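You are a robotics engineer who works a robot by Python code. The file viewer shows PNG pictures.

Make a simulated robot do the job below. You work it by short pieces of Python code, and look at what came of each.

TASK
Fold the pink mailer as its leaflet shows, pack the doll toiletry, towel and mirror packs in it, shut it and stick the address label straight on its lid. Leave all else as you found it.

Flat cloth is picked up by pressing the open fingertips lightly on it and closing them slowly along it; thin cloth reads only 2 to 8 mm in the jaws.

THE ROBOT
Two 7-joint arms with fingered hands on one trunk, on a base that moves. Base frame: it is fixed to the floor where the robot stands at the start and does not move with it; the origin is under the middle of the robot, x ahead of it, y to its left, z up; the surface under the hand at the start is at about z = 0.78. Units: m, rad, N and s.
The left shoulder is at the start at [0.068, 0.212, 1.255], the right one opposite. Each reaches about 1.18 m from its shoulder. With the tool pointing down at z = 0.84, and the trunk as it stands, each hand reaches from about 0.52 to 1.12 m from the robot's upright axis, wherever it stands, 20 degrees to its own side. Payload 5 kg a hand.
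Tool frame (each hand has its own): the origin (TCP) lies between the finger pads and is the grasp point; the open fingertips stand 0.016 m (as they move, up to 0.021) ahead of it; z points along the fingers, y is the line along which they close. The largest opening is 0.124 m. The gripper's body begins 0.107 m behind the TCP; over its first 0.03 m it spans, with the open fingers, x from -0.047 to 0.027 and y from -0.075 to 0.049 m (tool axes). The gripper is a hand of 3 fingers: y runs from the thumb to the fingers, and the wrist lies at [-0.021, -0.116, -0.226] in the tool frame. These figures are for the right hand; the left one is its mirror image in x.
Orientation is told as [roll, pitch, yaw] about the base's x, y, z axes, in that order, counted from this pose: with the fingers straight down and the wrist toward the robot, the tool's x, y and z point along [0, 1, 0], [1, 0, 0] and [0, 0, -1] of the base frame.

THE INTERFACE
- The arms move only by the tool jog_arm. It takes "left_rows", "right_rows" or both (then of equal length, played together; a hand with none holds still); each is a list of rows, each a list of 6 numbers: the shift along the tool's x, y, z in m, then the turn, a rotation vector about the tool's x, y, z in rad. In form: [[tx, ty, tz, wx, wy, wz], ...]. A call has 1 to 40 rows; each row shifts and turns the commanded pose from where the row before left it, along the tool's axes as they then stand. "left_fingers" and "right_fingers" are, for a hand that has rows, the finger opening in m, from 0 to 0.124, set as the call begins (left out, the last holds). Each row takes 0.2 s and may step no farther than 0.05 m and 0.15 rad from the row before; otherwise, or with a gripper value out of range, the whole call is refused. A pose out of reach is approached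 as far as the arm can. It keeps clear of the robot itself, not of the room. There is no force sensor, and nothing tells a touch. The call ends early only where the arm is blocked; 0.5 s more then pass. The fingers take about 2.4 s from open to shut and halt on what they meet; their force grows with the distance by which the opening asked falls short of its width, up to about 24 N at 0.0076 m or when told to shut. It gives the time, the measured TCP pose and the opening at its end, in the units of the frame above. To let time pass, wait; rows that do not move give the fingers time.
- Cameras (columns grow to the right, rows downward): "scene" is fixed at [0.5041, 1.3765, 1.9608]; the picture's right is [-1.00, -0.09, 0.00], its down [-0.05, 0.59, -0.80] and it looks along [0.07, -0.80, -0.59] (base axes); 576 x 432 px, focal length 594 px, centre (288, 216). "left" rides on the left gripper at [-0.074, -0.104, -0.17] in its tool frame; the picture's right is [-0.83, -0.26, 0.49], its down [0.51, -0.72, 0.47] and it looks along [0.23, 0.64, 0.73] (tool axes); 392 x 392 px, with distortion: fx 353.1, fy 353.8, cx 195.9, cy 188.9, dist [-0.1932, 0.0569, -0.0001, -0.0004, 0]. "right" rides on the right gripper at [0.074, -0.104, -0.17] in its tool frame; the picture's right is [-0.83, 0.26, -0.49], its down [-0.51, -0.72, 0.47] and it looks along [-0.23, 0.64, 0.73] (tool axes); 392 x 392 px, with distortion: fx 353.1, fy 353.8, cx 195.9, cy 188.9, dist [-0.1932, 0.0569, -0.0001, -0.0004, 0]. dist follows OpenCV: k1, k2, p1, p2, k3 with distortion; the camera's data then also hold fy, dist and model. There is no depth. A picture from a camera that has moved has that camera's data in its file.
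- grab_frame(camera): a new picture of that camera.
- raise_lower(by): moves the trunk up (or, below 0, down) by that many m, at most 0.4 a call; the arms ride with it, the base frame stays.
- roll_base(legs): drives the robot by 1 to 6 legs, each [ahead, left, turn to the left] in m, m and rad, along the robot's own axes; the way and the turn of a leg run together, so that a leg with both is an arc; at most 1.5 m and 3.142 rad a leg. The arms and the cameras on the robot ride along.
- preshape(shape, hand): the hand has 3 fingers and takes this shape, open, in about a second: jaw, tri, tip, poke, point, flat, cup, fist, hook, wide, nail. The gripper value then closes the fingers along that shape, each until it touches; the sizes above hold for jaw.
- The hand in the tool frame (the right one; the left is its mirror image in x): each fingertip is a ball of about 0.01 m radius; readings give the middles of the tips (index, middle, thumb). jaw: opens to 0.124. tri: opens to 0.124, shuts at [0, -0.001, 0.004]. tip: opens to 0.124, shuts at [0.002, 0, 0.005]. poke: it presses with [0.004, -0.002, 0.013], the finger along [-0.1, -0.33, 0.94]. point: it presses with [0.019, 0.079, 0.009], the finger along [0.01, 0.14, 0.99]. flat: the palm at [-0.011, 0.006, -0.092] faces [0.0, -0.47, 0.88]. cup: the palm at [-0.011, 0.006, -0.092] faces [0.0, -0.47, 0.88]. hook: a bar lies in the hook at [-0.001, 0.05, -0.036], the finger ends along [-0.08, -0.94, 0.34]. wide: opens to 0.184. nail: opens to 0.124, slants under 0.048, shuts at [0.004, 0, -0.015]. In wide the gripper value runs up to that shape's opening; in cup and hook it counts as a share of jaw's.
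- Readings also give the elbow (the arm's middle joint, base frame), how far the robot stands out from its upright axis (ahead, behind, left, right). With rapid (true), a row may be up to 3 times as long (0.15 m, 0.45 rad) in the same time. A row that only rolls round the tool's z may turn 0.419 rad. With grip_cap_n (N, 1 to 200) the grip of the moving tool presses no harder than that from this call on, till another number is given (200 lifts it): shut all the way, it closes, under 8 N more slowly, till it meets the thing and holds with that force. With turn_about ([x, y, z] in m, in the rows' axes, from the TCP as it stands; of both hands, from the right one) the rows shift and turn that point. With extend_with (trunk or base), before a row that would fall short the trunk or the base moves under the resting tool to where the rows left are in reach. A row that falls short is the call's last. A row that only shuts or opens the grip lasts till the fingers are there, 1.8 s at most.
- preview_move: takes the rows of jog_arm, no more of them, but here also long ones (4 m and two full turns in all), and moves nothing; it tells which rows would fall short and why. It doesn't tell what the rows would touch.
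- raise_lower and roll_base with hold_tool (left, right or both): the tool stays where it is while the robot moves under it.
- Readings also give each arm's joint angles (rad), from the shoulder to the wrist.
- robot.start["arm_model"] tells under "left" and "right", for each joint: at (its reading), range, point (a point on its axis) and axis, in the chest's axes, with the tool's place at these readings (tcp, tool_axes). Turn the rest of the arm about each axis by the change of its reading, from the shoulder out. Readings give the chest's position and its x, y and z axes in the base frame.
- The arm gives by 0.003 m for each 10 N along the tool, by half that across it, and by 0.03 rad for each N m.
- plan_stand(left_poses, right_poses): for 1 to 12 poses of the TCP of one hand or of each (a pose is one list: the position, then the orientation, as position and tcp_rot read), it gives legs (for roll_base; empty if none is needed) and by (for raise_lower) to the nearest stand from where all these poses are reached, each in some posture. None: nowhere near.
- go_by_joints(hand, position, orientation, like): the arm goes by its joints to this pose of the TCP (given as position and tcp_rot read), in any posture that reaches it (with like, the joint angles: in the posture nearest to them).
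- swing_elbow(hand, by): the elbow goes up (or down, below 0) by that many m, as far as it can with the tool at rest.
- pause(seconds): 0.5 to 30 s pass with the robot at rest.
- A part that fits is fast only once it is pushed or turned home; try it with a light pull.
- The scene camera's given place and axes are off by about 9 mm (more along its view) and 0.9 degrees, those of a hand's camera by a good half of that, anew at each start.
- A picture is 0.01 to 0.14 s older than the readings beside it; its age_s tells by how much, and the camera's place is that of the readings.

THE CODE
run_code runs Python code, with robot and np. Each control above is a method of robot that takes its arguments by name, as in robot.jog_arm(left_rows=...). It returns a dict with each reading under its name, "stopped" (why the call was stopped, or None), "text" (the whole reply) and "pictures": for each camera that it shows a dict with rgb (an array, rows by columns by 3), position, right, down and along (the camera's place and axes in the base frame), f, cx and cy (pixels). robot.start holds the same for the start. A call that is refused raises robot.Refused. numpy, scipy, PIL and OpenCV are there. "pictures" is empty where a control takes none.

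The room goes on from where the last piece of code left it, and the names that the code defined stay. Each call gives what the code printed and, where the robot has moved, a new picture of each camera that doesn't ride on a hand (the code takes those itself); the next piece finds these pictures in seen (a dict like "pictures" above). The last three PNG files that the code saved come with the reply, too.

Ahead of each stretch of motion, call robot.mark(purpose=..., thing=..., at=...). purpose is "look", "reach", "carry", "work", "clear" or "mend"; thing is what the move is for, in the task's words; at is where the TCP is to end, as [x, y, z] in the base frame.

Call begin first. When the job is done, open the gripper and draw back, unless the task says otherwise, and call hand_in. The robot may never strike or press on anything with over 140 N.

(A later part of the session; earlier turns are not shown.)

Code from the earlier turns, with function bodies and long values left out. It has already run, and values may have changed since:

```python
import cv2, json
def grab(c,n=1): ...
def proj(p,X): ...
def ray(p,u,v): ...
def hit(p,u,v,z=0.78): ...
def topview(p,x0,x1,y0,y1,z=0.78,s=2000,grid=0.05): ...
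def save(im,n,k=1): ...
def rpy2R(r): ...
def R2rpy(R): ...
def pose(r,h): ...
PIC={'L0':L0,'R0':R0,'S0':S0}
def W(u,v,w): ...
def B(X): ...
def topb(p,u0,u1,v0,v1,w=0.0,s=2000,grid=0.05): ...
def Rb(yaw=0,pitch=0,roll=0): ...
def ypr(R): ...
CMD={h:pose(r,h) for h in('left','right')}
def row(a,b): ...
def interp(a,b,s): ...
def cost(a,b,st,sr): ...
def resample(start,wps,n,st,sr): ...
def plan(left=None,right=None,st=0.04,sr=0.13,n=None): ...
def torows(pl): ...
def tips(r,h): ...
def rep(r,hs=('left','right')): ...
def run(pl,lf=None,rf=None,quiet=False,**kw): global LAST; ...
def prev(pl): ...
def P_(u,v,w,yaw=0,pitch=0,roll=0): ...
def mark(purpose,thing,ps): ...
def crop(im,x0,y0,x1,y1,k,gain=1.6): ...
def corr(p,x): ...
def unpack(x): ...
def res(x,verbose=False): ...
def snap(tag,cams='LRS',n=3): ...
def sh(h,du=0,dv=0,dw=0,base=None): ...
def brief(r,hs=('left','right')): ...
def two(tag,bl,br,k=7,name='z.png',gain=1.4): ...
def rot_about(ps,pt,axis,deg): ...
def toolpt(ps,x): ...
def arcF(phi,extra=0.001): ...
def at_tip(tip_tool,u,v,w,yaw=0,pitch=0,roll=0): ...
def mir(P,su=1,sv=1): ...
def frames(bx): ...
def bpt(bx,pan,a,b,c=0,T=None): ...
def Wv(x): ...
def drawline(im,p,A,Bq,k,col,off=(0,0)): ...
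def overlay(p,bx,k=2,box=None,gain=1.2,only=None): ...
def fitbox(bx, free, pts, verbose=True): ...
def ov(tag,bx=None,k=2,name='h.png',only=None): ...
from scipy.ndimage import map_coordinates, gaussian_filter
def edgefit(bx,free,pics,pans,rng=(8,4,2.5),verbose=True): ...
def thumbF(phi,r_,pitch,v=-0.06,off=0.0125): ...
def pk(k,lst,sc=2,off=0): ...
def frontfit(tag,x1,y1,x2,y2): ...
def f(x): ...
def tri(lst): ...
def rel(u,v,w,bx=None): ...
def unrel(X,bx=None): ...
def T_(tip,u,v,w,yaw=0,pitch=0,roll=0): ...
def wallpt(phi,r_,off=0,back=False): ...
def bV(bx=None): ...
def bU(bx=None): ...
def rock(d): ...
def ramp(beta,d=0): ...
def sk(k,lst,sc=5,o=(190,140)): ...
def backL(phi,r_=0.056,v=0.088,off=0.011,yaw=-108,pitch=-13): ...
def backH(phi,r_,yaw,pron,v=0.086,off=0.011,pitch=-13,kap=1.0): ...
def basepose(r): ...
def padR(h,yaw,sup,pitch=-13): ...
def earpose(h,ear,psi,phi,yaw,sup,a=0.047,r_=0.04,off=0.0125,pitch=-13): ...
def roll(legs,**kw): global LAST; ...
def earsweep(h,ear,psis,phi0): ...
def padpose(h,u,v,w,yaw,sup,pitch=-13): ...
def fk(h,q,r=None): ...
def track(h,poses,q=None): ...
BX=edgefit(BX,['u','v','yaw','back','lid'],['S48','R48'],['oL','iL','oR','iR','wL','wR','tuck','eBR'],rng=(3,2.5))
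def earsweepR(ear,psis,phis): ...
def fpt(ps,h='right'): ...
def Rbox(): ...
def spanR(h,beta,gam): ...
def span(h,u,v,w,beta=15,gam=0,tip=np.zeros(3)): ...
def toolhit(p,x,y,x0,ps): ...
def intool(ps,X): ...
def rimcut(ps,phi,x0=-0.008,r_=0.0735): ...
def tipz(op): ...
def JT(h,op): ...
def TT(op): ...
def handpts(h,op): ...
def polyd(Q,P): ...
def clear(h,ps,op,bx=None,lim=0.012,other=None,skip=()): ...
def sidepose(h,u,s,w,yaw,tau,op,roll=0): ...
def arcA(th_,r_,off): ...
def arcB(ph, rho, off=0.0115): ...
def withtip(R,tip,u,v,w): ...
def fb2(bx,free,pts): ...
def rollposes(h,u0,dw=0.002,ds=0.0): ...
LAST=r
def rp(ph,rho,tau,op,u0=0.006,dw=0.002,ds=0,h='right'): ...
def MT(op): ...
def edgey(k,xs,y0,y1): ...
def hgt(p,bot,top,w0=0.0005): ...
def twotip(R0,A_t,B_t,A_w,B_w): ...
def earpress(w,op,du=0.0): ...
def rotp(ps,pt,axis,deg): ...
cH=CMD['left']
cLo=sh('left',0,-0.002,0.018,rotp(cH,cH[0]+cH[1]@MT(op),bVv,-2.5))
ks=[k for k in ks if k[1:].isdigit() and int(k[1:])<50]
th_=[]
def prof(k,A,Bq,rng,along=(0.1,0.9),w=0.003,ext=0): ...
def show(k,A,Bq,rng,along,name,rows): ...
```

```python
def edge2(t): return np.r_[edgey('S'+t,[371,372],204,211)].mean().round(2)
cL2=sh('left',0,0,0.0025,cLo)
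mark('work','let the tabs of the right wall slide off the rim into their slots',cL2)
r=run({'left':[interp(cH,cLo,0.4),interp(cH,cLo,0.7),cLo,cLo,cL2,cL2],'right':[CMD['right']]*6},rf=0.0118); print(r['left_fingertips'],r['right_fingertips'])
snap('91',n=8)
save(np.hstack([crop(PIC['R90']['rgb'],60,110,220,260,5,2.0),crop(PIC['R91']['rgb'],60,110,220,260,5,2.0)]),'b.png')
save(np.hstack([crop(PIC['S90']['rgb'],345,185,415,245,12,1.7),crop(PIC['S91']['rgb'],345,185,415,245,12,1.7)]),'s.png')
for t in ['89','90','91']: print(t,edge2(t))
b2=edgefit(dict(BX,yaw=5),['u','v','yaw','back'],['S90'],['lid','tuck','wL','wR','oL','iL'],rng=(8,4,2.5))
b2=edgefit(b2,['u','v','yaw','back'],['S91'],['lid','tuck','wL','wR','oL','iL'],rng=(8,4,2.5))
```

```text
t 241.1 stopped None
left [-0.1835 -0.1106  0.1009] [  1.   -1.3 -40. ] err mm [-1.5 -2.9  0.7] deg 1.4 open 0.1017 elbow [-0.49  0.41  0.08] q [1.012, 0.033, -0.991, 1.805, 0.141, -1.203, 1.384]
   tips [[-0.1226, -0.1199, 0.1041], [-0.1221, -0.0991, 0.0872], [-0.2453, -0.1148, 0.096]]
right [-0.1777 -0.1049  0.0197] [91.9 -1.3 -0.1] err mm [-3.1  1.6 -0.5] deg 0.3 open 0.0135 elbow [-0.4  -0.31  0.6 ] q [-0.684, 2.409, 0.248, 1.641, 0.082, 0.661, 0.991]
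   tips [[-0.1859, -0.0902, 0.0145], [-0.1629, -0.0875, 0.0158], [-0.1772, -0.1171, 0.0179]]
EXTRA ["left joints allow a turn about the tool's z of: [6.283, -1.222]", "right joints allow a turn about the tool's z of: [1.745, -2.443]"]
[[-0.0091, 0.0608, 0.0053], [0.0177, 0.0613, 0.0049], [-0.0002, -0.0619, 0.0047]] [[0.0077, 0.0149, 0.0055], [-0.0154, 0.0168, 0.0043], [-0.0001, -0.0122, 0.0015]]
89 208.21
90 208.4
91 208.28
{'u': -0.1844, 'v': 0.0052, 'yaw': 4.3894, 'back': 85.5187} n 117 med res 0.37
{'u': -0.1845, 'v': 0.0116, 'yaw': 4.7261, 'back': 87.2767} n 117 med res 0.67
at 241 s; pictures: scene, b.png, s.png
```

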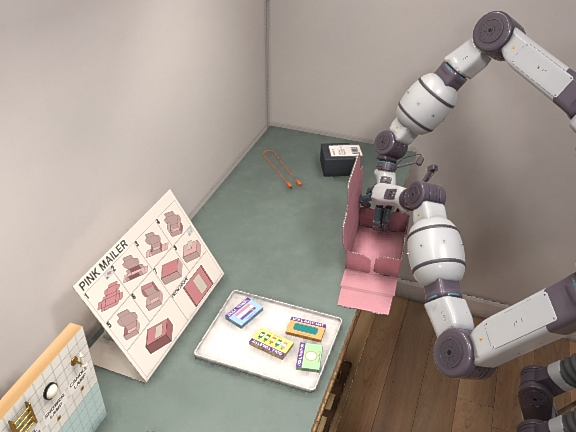

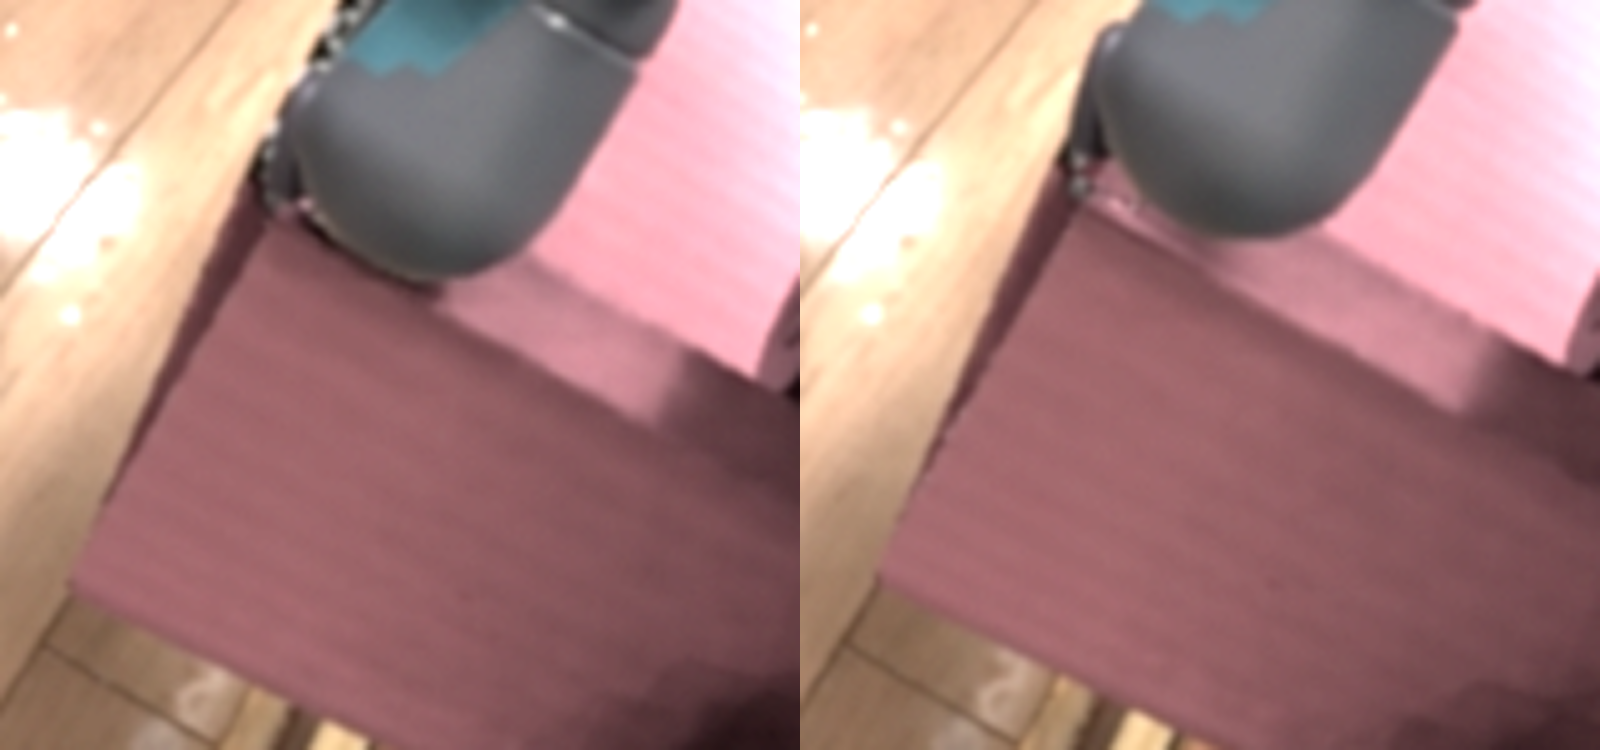

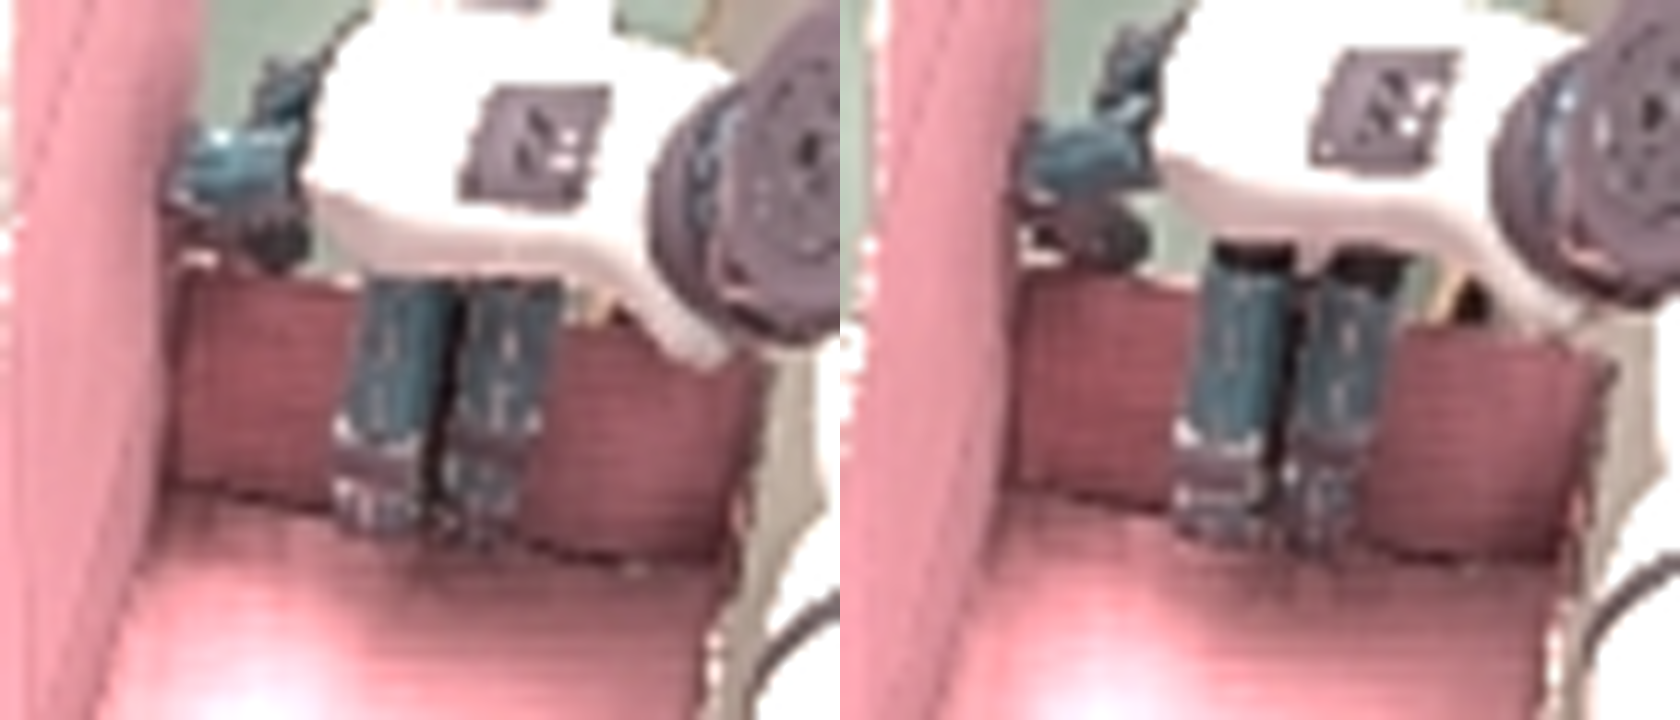

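```python
import inspect
print(LAST['text'][:1500])
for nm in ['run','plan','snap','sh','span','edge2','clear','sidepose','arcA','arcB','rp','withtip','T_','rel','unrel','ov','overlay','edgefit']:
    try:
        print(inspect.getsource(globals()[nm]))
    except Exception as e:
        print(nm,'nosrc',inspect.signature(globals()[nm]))
print(b2); print(BX)
snap('92')
```

```text
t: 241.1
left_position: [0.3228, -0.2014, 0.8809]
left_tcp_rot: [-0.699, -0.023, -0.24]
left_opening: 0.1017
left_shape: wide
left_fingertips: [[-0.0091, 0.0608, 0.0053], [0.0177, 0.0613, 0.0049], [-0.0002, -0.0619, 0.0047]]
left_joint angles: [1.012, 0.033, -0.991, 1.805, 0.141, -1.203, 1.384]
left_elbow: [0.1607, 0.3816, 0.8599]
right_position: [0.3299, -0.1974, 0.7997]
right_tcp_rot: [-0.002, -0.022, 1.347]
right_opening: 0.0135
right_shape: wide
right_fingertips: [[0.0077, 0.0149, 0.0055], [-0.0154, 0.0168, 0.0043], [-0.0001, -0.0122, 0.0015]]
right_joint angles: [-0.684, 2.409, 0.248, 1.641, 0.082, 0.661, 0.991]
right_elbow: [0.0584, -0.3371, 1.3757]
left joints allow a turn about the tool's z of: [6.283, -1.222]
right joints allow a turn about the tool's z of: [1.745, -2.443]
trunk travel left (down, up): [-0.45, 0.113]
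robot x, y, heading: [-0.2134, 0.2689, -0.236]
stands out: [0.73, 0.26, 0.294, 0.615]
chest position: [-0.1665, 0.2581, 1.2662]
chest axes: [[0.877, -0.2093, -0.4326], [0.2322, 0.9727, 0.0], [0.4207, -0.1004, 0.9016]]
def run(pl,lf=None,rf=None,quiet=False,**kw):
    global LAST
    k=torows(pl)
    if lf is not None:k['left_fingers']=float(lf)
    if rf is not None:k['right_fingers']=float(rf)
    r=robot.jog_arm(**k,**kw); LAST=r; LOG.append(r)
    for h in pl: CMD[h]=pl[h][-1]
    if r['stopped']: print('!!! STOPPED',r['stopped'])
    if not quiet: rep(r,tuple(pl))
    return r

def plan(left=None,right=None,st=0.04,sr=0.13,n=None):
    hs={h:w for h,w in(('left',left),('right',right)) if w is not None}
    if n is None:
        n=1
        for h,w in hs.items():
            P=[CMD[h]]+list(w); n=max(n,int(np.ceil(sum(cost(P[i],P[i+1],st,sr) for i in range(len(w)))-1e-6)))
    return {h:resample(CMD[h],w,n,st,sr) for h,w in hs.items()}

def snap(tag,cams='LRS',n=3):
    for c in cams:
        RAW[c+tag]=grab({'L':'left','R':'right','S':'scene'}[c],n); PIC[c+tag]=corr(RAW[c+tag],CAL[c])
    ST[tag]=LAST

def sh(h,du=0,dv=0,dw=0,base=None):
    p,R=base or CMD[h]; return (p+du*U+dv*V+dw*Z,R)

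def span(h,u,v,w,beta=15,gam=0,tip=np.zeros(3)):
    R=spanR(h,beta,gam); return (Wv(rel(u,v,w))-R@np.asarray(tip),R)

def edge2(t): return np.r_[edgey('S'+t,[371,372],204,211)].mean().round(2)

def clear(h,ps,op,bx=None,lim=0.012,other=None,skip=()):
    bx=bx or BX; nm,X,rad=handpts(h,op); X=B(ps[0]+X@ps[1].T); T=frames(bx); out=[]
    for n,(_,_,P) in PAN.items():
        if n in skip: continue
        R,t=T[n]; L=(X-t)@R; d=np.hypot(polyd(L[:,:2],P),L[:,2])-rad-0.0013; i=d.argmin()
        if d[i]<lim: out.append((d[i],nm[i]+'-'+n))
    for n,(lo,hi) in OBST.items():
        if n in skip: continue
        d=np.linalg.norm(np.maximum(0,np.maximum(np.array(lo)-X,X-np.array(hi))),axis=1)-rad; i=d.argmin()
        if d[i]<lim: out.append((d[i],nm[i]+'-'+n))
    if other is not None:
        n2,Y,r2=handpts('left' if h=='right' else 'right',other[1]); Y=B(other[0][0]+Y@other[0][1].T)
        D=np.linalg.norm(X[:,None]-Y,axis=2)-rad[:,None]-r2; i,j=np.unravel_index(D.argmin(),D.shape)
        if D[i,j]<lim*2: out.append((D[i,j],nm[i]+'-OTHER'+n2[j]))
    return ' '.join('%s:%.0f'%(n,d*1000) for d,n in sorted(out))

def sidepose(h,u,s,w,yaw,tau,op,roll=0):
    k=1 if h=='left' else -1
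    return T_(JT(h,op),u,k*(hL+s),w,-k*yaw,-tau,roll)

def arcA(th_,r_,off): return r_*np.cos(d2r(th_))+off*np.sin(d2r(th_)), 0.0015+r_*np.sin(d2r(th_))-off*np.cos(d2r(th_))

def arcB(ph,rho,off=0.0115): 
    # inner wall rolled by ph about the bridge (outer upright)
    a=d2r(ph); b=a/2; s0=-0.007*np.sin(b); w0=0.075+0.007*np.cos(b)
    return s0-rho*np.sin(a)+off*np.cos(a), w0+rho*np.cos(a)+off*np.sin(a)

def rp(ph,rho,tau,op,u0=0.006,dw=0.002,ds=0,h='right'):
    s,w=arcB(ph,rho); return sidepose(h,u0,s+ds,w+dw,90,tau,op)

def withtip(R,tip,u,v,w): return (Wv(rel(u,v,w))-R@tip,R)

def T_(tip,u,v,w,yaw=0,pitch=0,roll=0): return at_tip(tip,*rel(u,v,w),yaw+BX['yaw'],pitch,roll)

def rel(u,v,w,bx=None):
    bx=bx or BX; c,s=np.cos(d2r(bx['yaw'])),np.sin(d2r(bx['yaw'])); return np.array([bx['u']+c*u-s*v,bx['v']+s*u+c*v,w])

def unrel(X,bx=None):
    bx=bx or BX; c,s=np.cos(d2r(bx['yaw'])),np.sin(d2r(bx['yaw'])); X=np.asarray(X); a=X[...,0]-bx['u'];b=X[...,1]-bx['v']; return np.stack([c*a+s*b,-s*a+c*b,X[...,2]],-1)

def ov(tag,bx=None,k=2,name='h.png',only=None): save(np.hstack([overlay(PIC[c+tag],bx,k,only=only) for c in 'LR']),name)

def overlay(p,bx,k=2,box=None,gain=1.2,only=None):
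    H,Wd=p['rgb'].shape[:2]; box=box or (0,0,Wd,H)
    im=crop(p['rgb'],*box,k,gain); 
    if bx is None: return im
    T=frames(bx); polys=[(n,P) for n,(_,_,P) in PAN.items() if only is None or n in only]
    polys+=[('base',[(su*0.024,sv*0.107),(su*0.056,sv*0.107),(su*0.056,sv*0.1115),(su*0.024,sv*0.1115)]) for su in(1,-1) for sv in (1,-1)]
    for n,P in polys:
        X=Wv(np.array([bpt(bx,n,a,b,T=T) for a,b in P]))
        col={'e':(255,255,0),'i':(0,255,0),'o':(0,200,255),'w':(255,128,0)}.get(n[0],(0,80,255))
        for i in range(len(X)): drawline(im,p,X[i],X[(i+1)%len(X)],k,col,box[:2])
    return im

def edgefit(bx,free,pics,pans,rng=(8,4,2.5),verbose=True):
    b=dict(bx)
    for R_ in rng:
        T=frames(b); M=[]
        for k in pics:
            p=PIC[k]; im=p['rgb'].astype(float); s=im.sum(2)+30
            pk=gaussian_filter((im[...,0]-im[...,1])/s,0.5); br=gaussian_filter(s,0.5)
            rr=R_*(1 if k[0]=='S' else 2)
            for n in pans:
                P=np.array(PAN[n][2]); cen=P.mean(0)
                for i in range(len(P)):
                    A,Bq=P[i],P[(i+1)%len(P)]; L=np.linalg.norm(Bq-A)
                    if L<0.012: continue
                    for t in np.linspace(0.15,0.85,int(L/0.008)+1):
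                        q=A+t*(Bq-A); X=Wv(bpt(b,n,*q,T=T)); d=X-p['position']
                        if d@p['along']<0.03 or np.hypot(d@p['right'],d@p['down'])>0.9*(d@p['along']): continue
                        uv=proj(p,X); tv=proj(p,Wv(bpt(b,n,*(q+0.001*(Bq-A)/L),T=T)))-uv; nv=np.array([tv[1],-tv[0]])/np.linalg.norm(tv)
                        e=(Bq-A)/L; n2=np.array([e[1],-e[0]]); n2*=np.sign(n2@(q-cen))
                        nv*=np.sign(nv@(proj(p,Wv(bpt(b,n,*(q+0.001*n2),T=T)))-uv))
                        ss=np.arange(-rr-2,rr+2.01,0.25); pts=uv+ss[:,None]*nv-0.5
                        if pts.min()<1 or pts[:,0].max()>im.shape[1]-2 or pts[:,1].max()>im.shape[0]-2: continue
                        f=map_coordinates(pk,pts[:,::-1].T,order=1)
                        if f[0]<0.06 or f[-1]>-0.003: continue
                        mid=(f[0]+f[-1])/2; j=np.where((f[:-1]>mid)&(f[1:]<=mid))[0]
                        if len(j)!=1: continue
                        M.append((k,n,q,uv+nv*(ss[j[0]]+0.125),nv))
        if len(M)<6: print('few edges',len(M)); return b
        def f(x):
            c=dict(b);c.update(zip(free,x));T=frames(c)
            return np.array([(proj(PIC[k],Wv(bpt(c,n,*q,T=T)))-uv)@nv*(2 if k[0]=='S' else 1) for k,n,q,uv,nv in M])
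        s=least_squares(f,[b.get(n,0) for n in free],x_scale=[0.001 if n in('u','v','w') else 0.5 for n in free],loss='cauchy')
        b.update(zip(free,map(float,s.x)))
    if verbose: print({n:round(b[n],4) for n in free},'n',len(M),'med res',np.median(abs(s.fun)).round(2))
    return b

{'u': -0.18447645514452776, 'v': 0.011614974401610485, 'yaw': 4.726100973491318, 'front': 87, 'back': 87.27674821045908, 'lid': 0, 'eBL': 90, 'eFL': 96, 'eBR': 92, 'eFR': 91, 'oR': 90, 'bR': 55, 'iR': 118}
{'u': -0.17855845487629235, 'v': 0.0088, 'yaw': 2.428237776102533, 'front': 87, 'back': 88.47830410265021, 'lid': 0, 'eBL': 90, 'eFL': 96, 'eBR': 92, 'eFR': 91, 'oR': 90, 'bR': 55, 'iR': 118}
at 241 s; pictures: none, as the robot has not moved
```

```python
save(np.hstack([crop(PIC['L92']['rgb'],0,0,392,392,2,1.2),crop(PIC['R92']['rgb'],0,0,392,392,2,1.2)]),'h.png')
save(crop(PIC['S92']['rgb'],0,0,576,432,2,1.2),'s.png')
save(crop(PIC['S92']['rgb'],300,170,440,290,8,1.3),'z.png')
for nm in ['cL2','cLo','cH']:
    print(nm, B(globals()[nm][0]))
print(B(CMD['left'][0]),B(CMD['right'][0]))
```

```text
cL2 [-0.1821 -0.1077  0.1002]
cLo [-0.1821 -0.1077  0.0977]
cH [-0.1814 -0.1056  0.0823]
[-0.1821 -0.1077  0.1002] [-0.1746 -0.1065  0.0202]
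at 241 s; pictures: h.png, s.png, z.png
```

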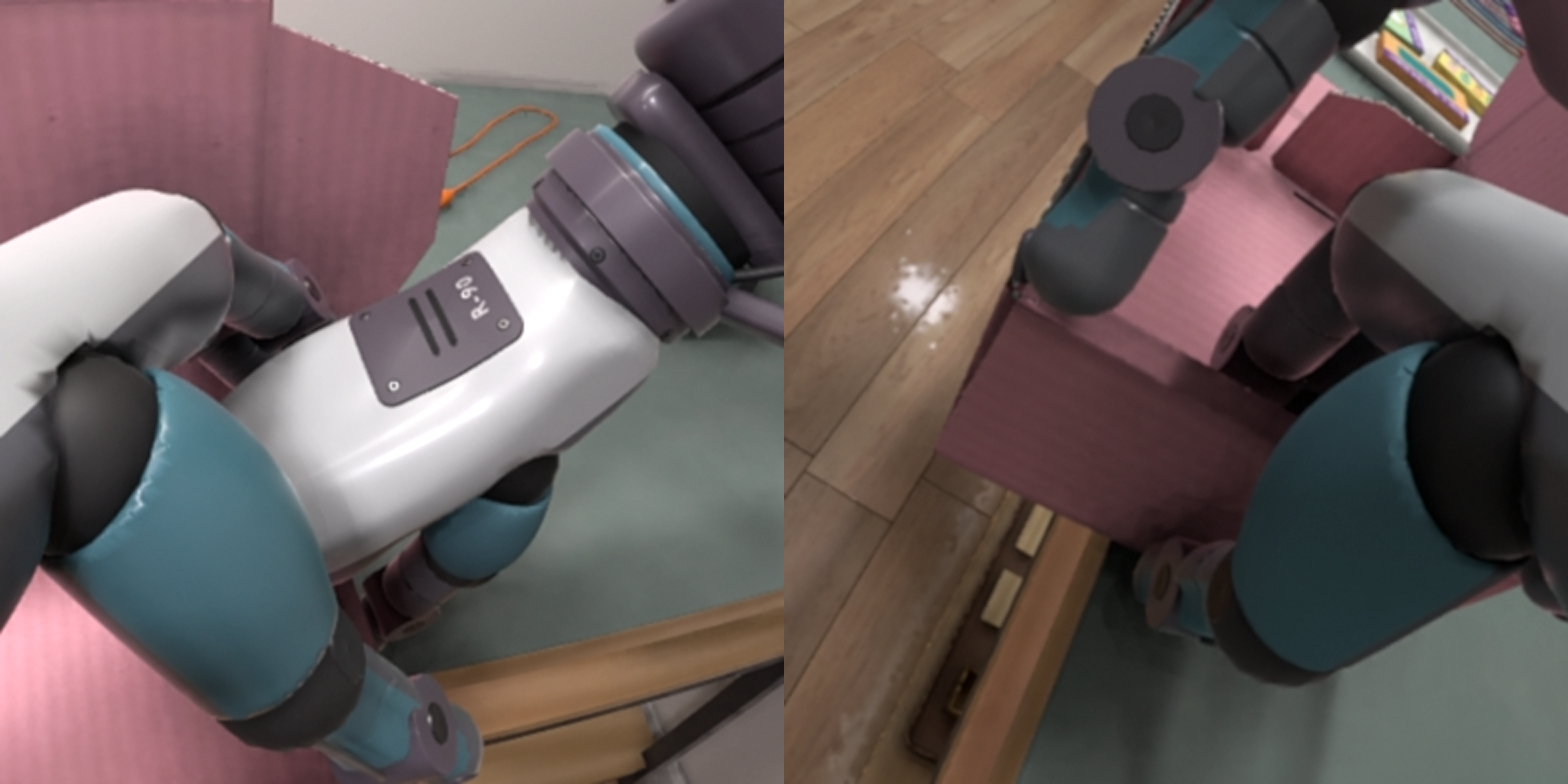

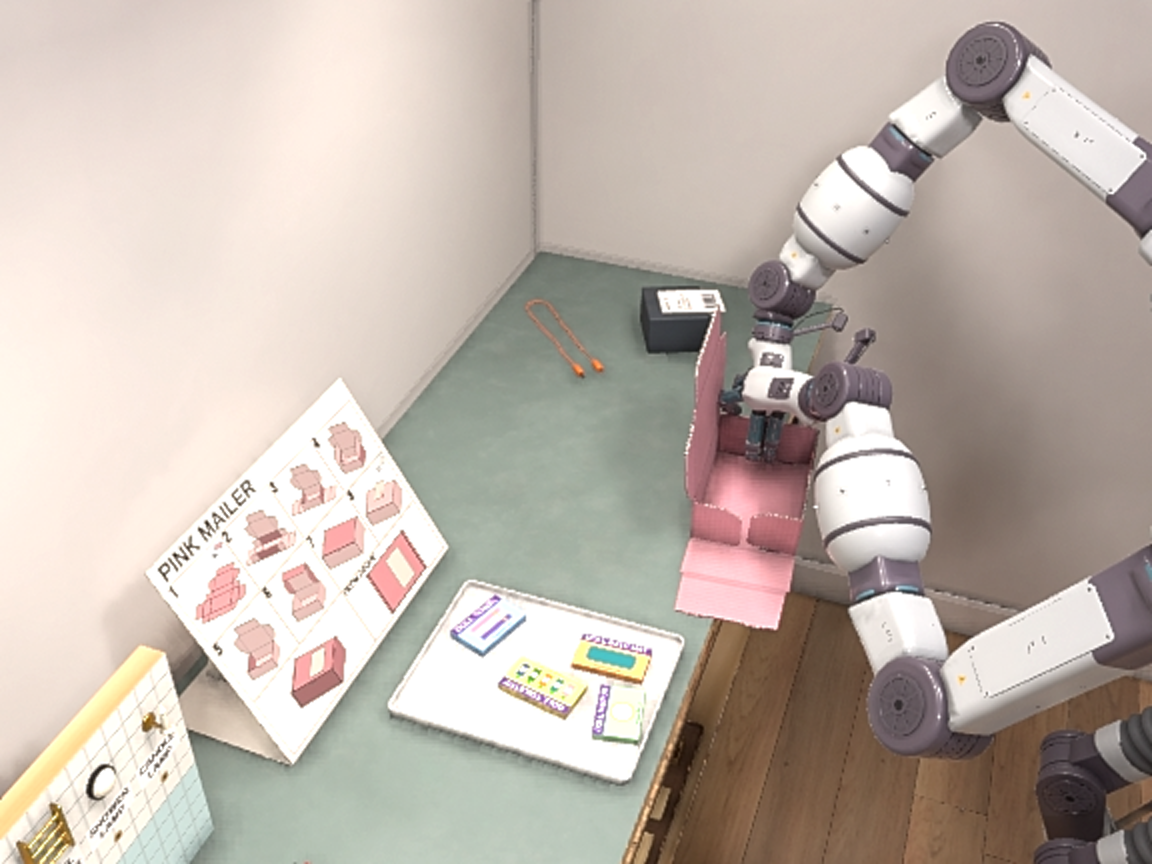

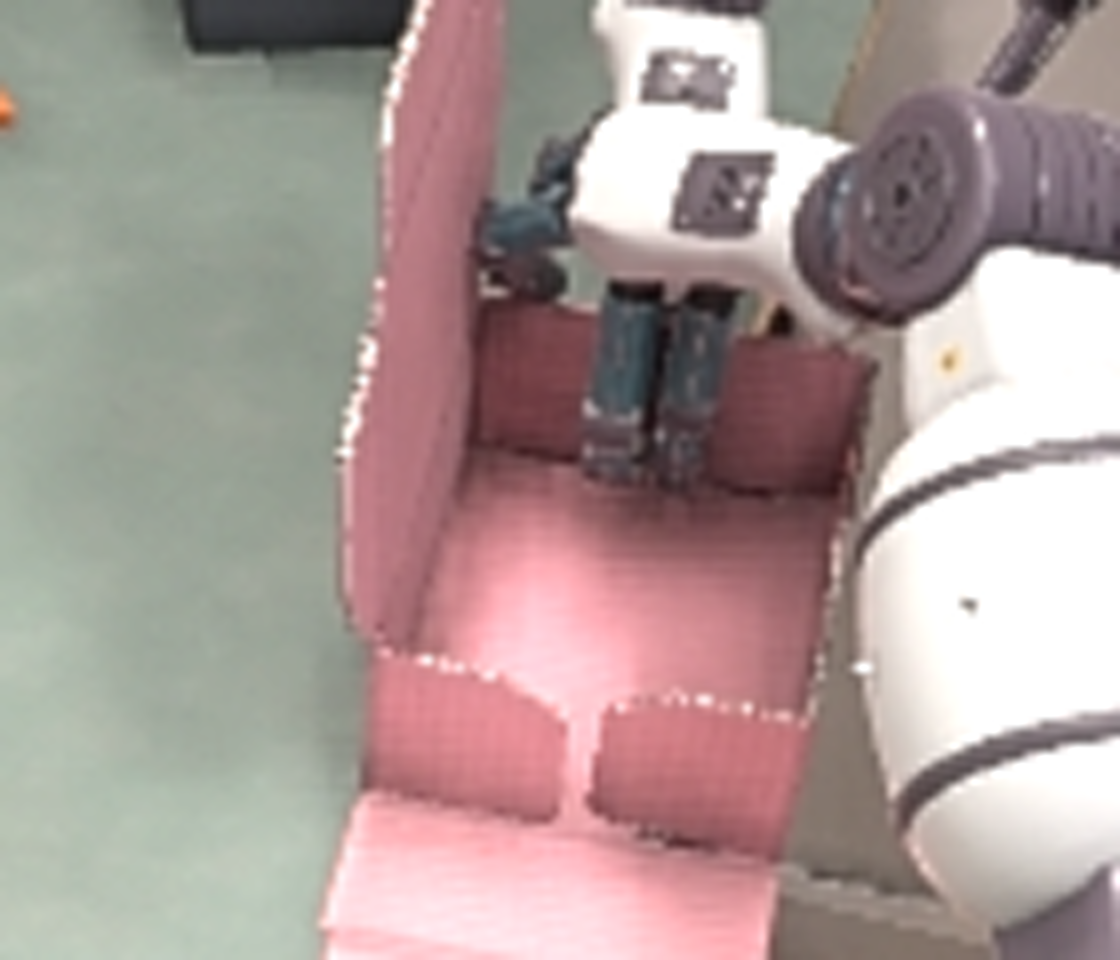

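```python
BX.update(b2); BX['v']=0.0102
def tipw(r=None):
    r=r or LAST; p,R=pose(r,'left'); t=np.array(r['left_fingertips']); return (B(p+t@R.T)).round(4)
print(tipw())
mark('work','right inner wall of the mailer',cH)
r=run(plan(left=[cH],n=5))
print(tipw()); print(r['right_fingertips'],r['right_opening']); print([k for k in r.keys()])
snap('93'); print(edge2('92'),edge2('93'))
save(np.hstack([crop(PIC['S92']['rgb'],350,195,420,240,12,1.5),crop(PIC['S93']['rgb'],350,195,420,240,12,1.5)]),'z.png')
save(np.hstack([crop(PIC['R92']['rgb'],60,110,280,300,4,1.6),crop(PIC['R93']['rgb'],60,110,280,300,4,1.6)]),'h.png')
```

```text
[[-0.1226 -0.1199  0.1041]
 [-0.1221 -0.0991  0.0872]
 [-0.2453 -0.1148  0.096 ]]
t 242.7 stopped None
left [-0.1843 -0.1057  0.0949] [  1.6  -1.3 -40.3] err mm [-2.9 -0.1 12.6] deg 3.8 open 0.1012 elbow [-0.5   0.41  0.08] q [0.998, 0.037, -0.986, 1.799, 0.133, -1.19, 1.386]
   tips [[-0.1233, -0.1144, 0.0981], [-0.1239, -0.0975, 0.0845], [-0.246, -0.1106, 0.09]]
EXTRA ["left joints allow a turn about the tool's z of: [6.283, -1.222]"]
[[-0.1233 -0.1144  0.0981]
 [-0.1239 -0.0975  0.0845]
 [-0.246  -0.1106  0.09  ]]
[[0.0088, 0.013, 0.0041], [-0.0152, 0.0159, 0.0052], [-0.0005, -0.0136, 0.0029]] 0.012
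['stopped', 'text', 't', 'left_position', 'left_tcp_rot', 'left_opening', 'left_shape', 'left_fingertips', 'left_joint angles', 'left_elbow', 'right_position', 'right_tcp_rot', 'right_opening', 'right_shape', 'right_fingertips', 'right_joint angles', 'right_elbow', "left joints allow a turn about the tool's z of", 'trunk travel left (down, up)', 'robot x, y, heading', 'stands out', 'chest position', 'chest axes', 'pictures']
208.24 208.42
at 243 s; pictures: scene, z.png, h.png
```

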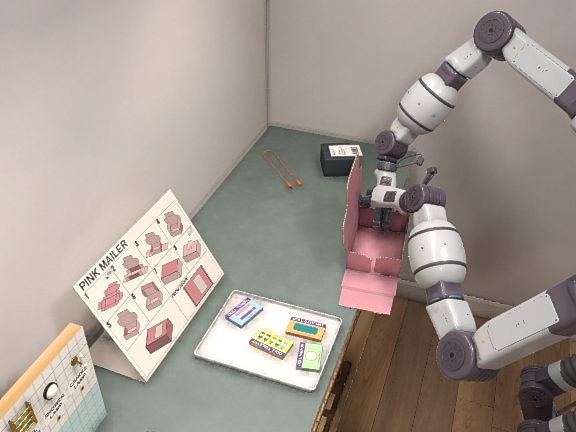

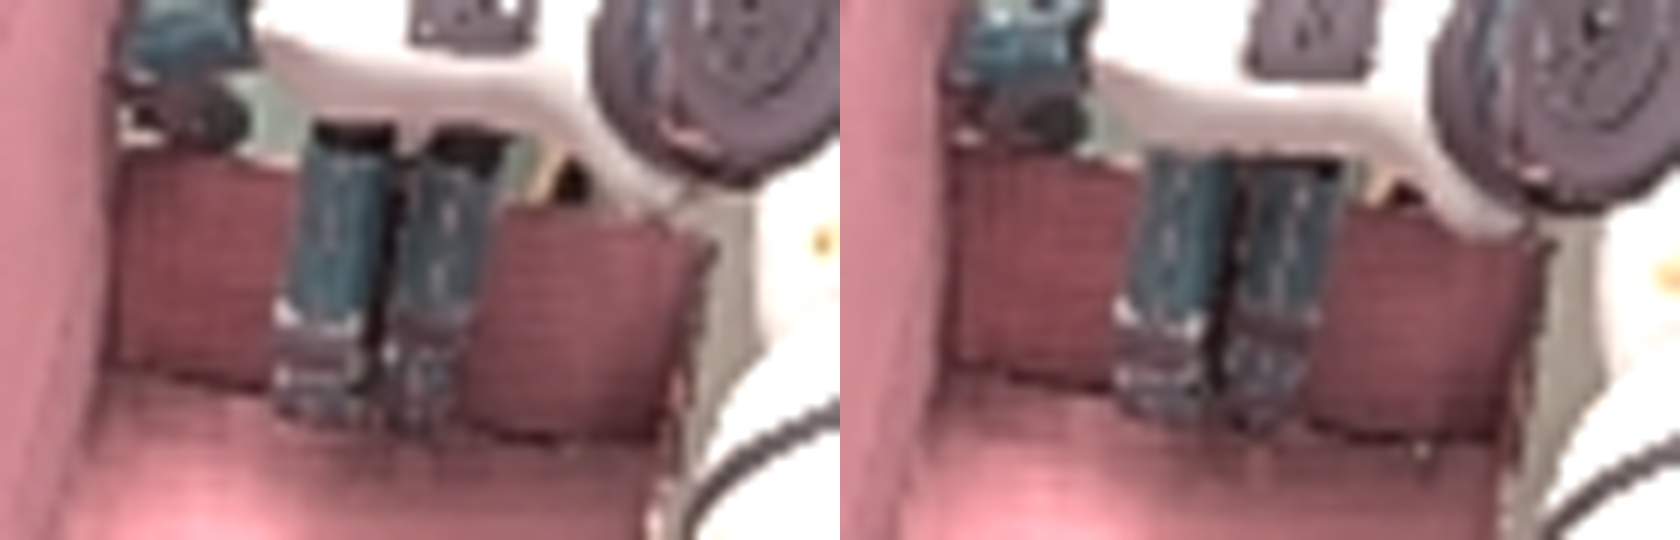

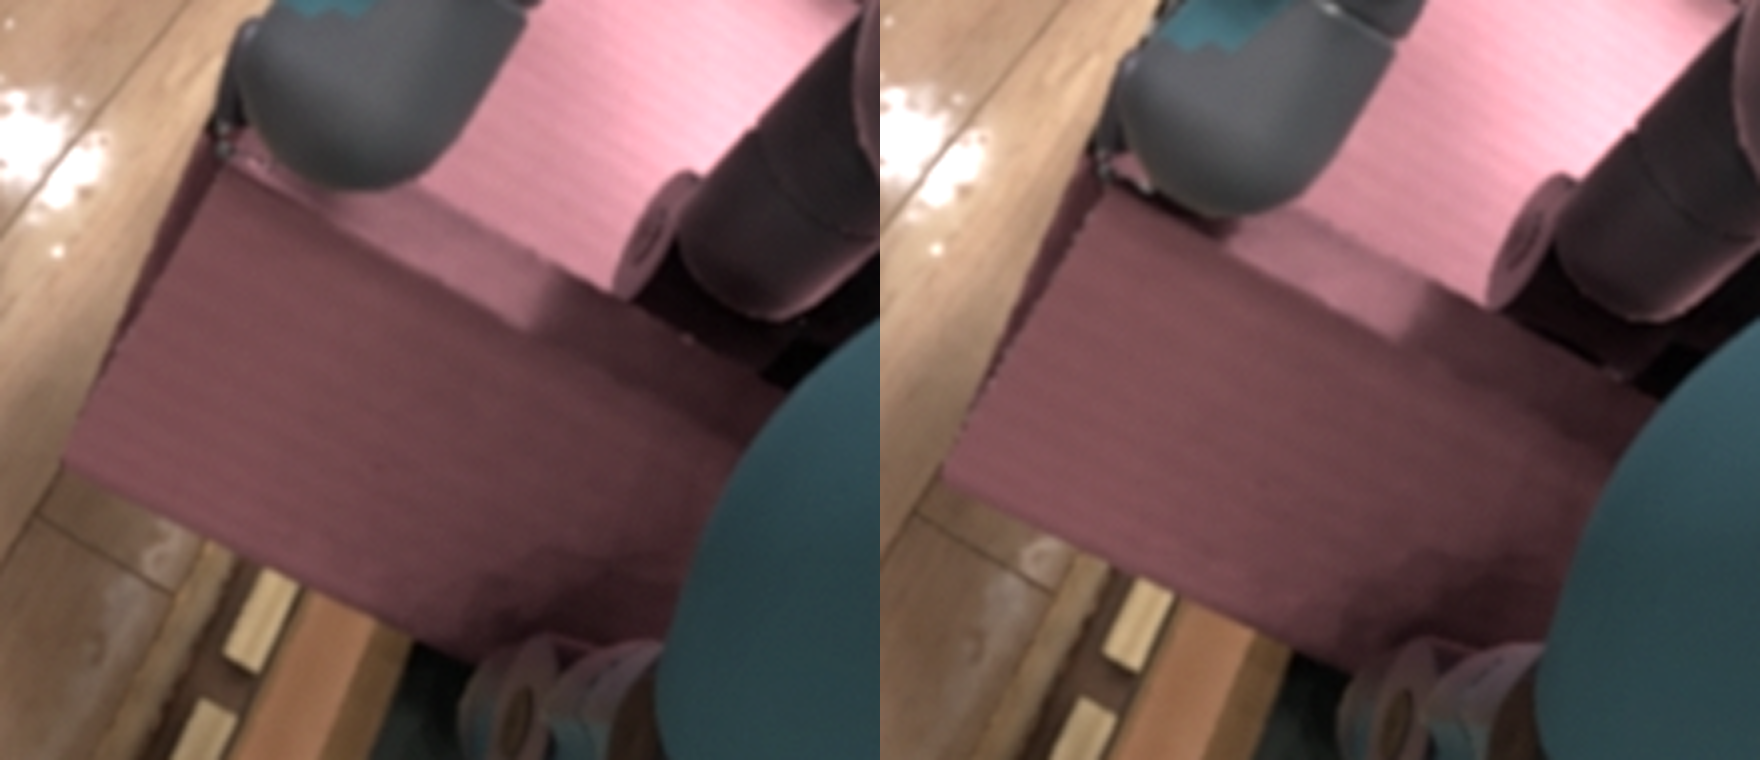

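```python
r=run({'right':[CMD['right']]*3},rf=0.0)
print(tipw()); print(r['right_fingertips'],r['right_opening']); 
snap('94'); print(edge2('93'),edge2('94'))
save(np.hstack([crop(PIC['S93']['rgb'],350,195,420,240,12,1.5),crop(PIC['S94']['rgb'],350,195,420,240,12,1.5)]),'z.png')
save(np.hstack([crop(PIC['R93']['rgb'],60,110,280,300,4,1.6),crop(PIC['R94']['rgb'],60,110,280,300,4,1.6)]),'h.png')
print(r['text'][:200])
```

```text
t 243.8 stopped None
right [-0.1784 -0.1049  0.0206] [91.9 -1.1 -0.3] err mm [-3.8  1.6  0.4] deg 0.3 open 0.0096 elbow [-0.4  -0.31  0.6 ] q [-0.688, 2.407, 0.25, 1.639, 0.082, 0.661, 0.99]
   tips [[-0.188, -0.0917, 0.0172], [-0.1621, -0.0889, 0.0171], [-0.178, -0.1161, 0.0189]]
EXTRA ["right joints allow a turn about the tool's z of: [1.571, -2.618]"]
[[-0.1236 -0.117   0.1021]
 [-0.1238 -0.0978  0.0871]
 [-0.2462 -0.1125  0.0927]]
[[0.0091, 0.0134, 0.0036], [-0.0168, 0.0154, 0.0039], [0.0, -0.0112, 0.0015]] 0.0096
208.42 208.3
t: 243.8
left_position: [0.3225, -0.1986, 0.8782]
left_tcp_rot: [-0.704, -0.033, -0.236]
left_opening: 0.1023
left_shape: wide
left_fingertips: [[-0.0091, 0.0608, 0.0053], [0.0152, 0.0605, 0.0043], [-
at 244 s; pictures: scene, z.png, h.png
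```

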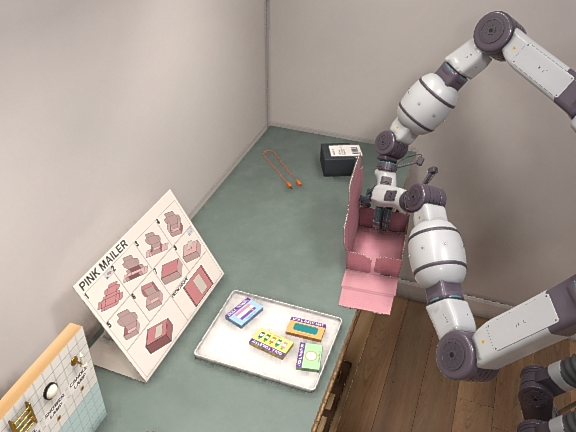

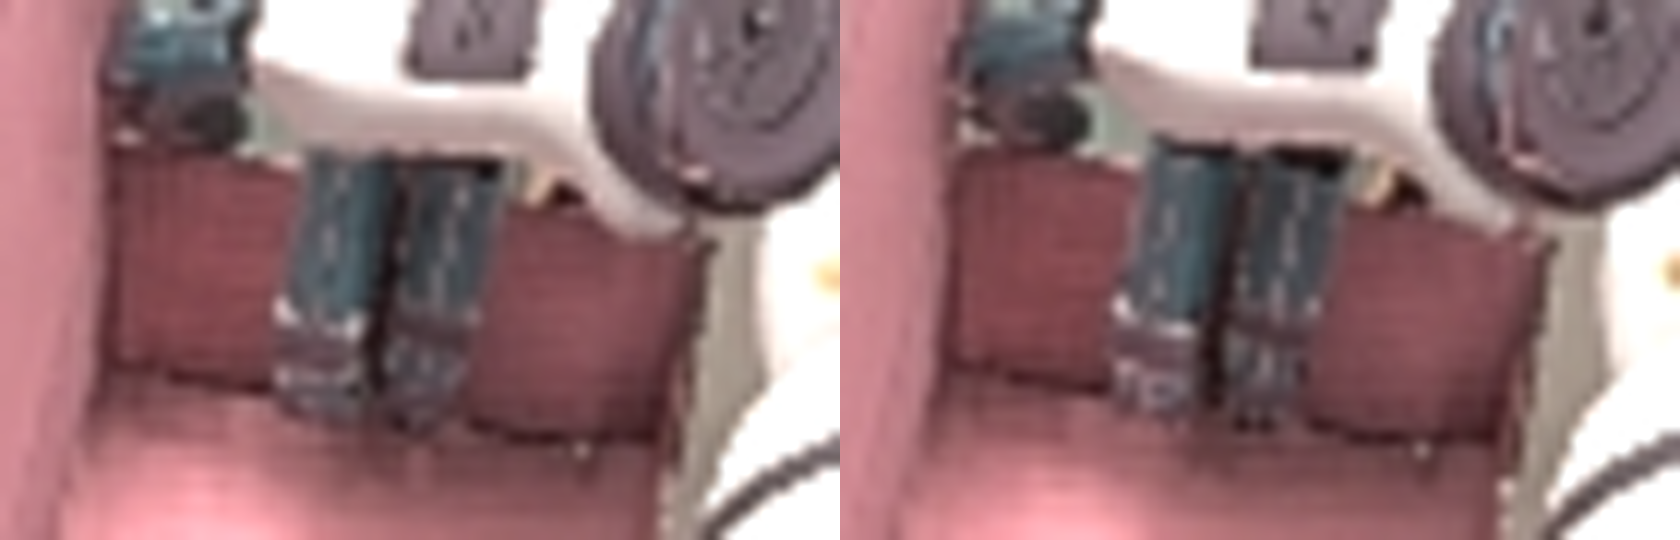

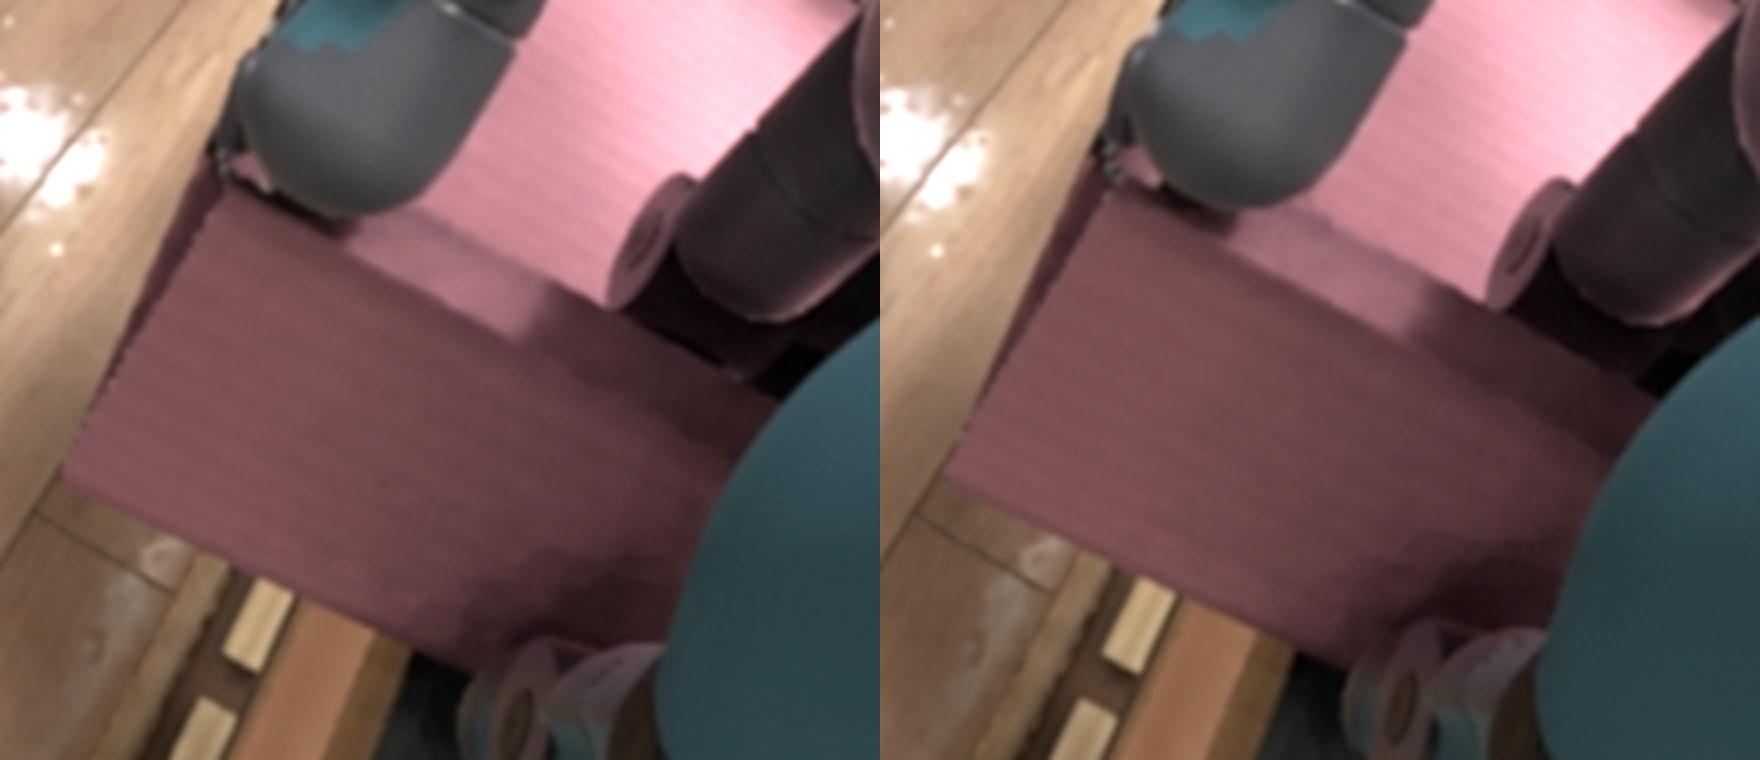

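```python
mark('mend','right inner wall of the mailer',cL2)
cUp=sh('left',dw=0.004,base=cL2)
r=run(plan(left=[cUp],right=[CMD['right']],n=4),rf=0.022)
print(tipw()); print(r['right_fingertips'],r['right_opening']); 
snap('95'); print(edge2('94'),edge2('95'))
save(np.hstack([crop(PIC['S94']['rgb'],350,195,420,240,12,1.5),crop(PIC['S95']['rgb'],350,195,420,240,12,1.5)]),'z.png')
save(np.hstack([crop(PIC['R94']['rgb'],60,110,280,300,4,1.6),crop(PIC['R95']['rgb'],60,110,280,300,4,1.6)]),'h.png')
```

```text
t 245.1 stopped None
left [-0.1831 -0.1098  0.1036] [  1.2  -1.  -39.8] err mm [-1.1 -2.2 -0.6] deg 1.1 open 0.1013 elbow [-0.49  0.41  0.09] q [1.018, 0.031, -0.99, 1.808, 0.145, -1.22, 1.386]
   tips [[-0.1222, -0.119, 0.1064], [-0.1232, -0.0945, 0.086], [-0.2449, -0.1143, 0.099]]
right [-0.1771 -0.1056  0.0204] [91.9 -1.1 -0.2] err mm [-2.5  0.9  0.2] deg 0.2 open 0.0249 elbow [-0.4  -0.31  0.6 ] q [-0.682, 2.407, 0.248, 1.641, 0.082, 0.661, 0.991]
   tips [[-0.1871, -0.0826, 0.0168], [-0.1624, -0.0814, 0.0162], [-0.1762, -0.1268, 0.0173]]
EXTRA ["left joints allow a turn about the tool's z of: [6.283, -1.222]", "right joints allow a turn about the tool's z of: [1.745, -2.269]"]
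[[-0.1222 -0.119   0.1064]
 [-0.1232 -0.0945  0.086 ]
 [-0.2449 -0.1143  0.099 ]]
[[0.0092, 0.0232, 0.004], [-0.0155, 0.0236, 0.0047], [-0.0002, -0.0213, 0.0027]] 0.0249
208.3 209.02
at 245 s; pictures: scene, z.png, h.png
```

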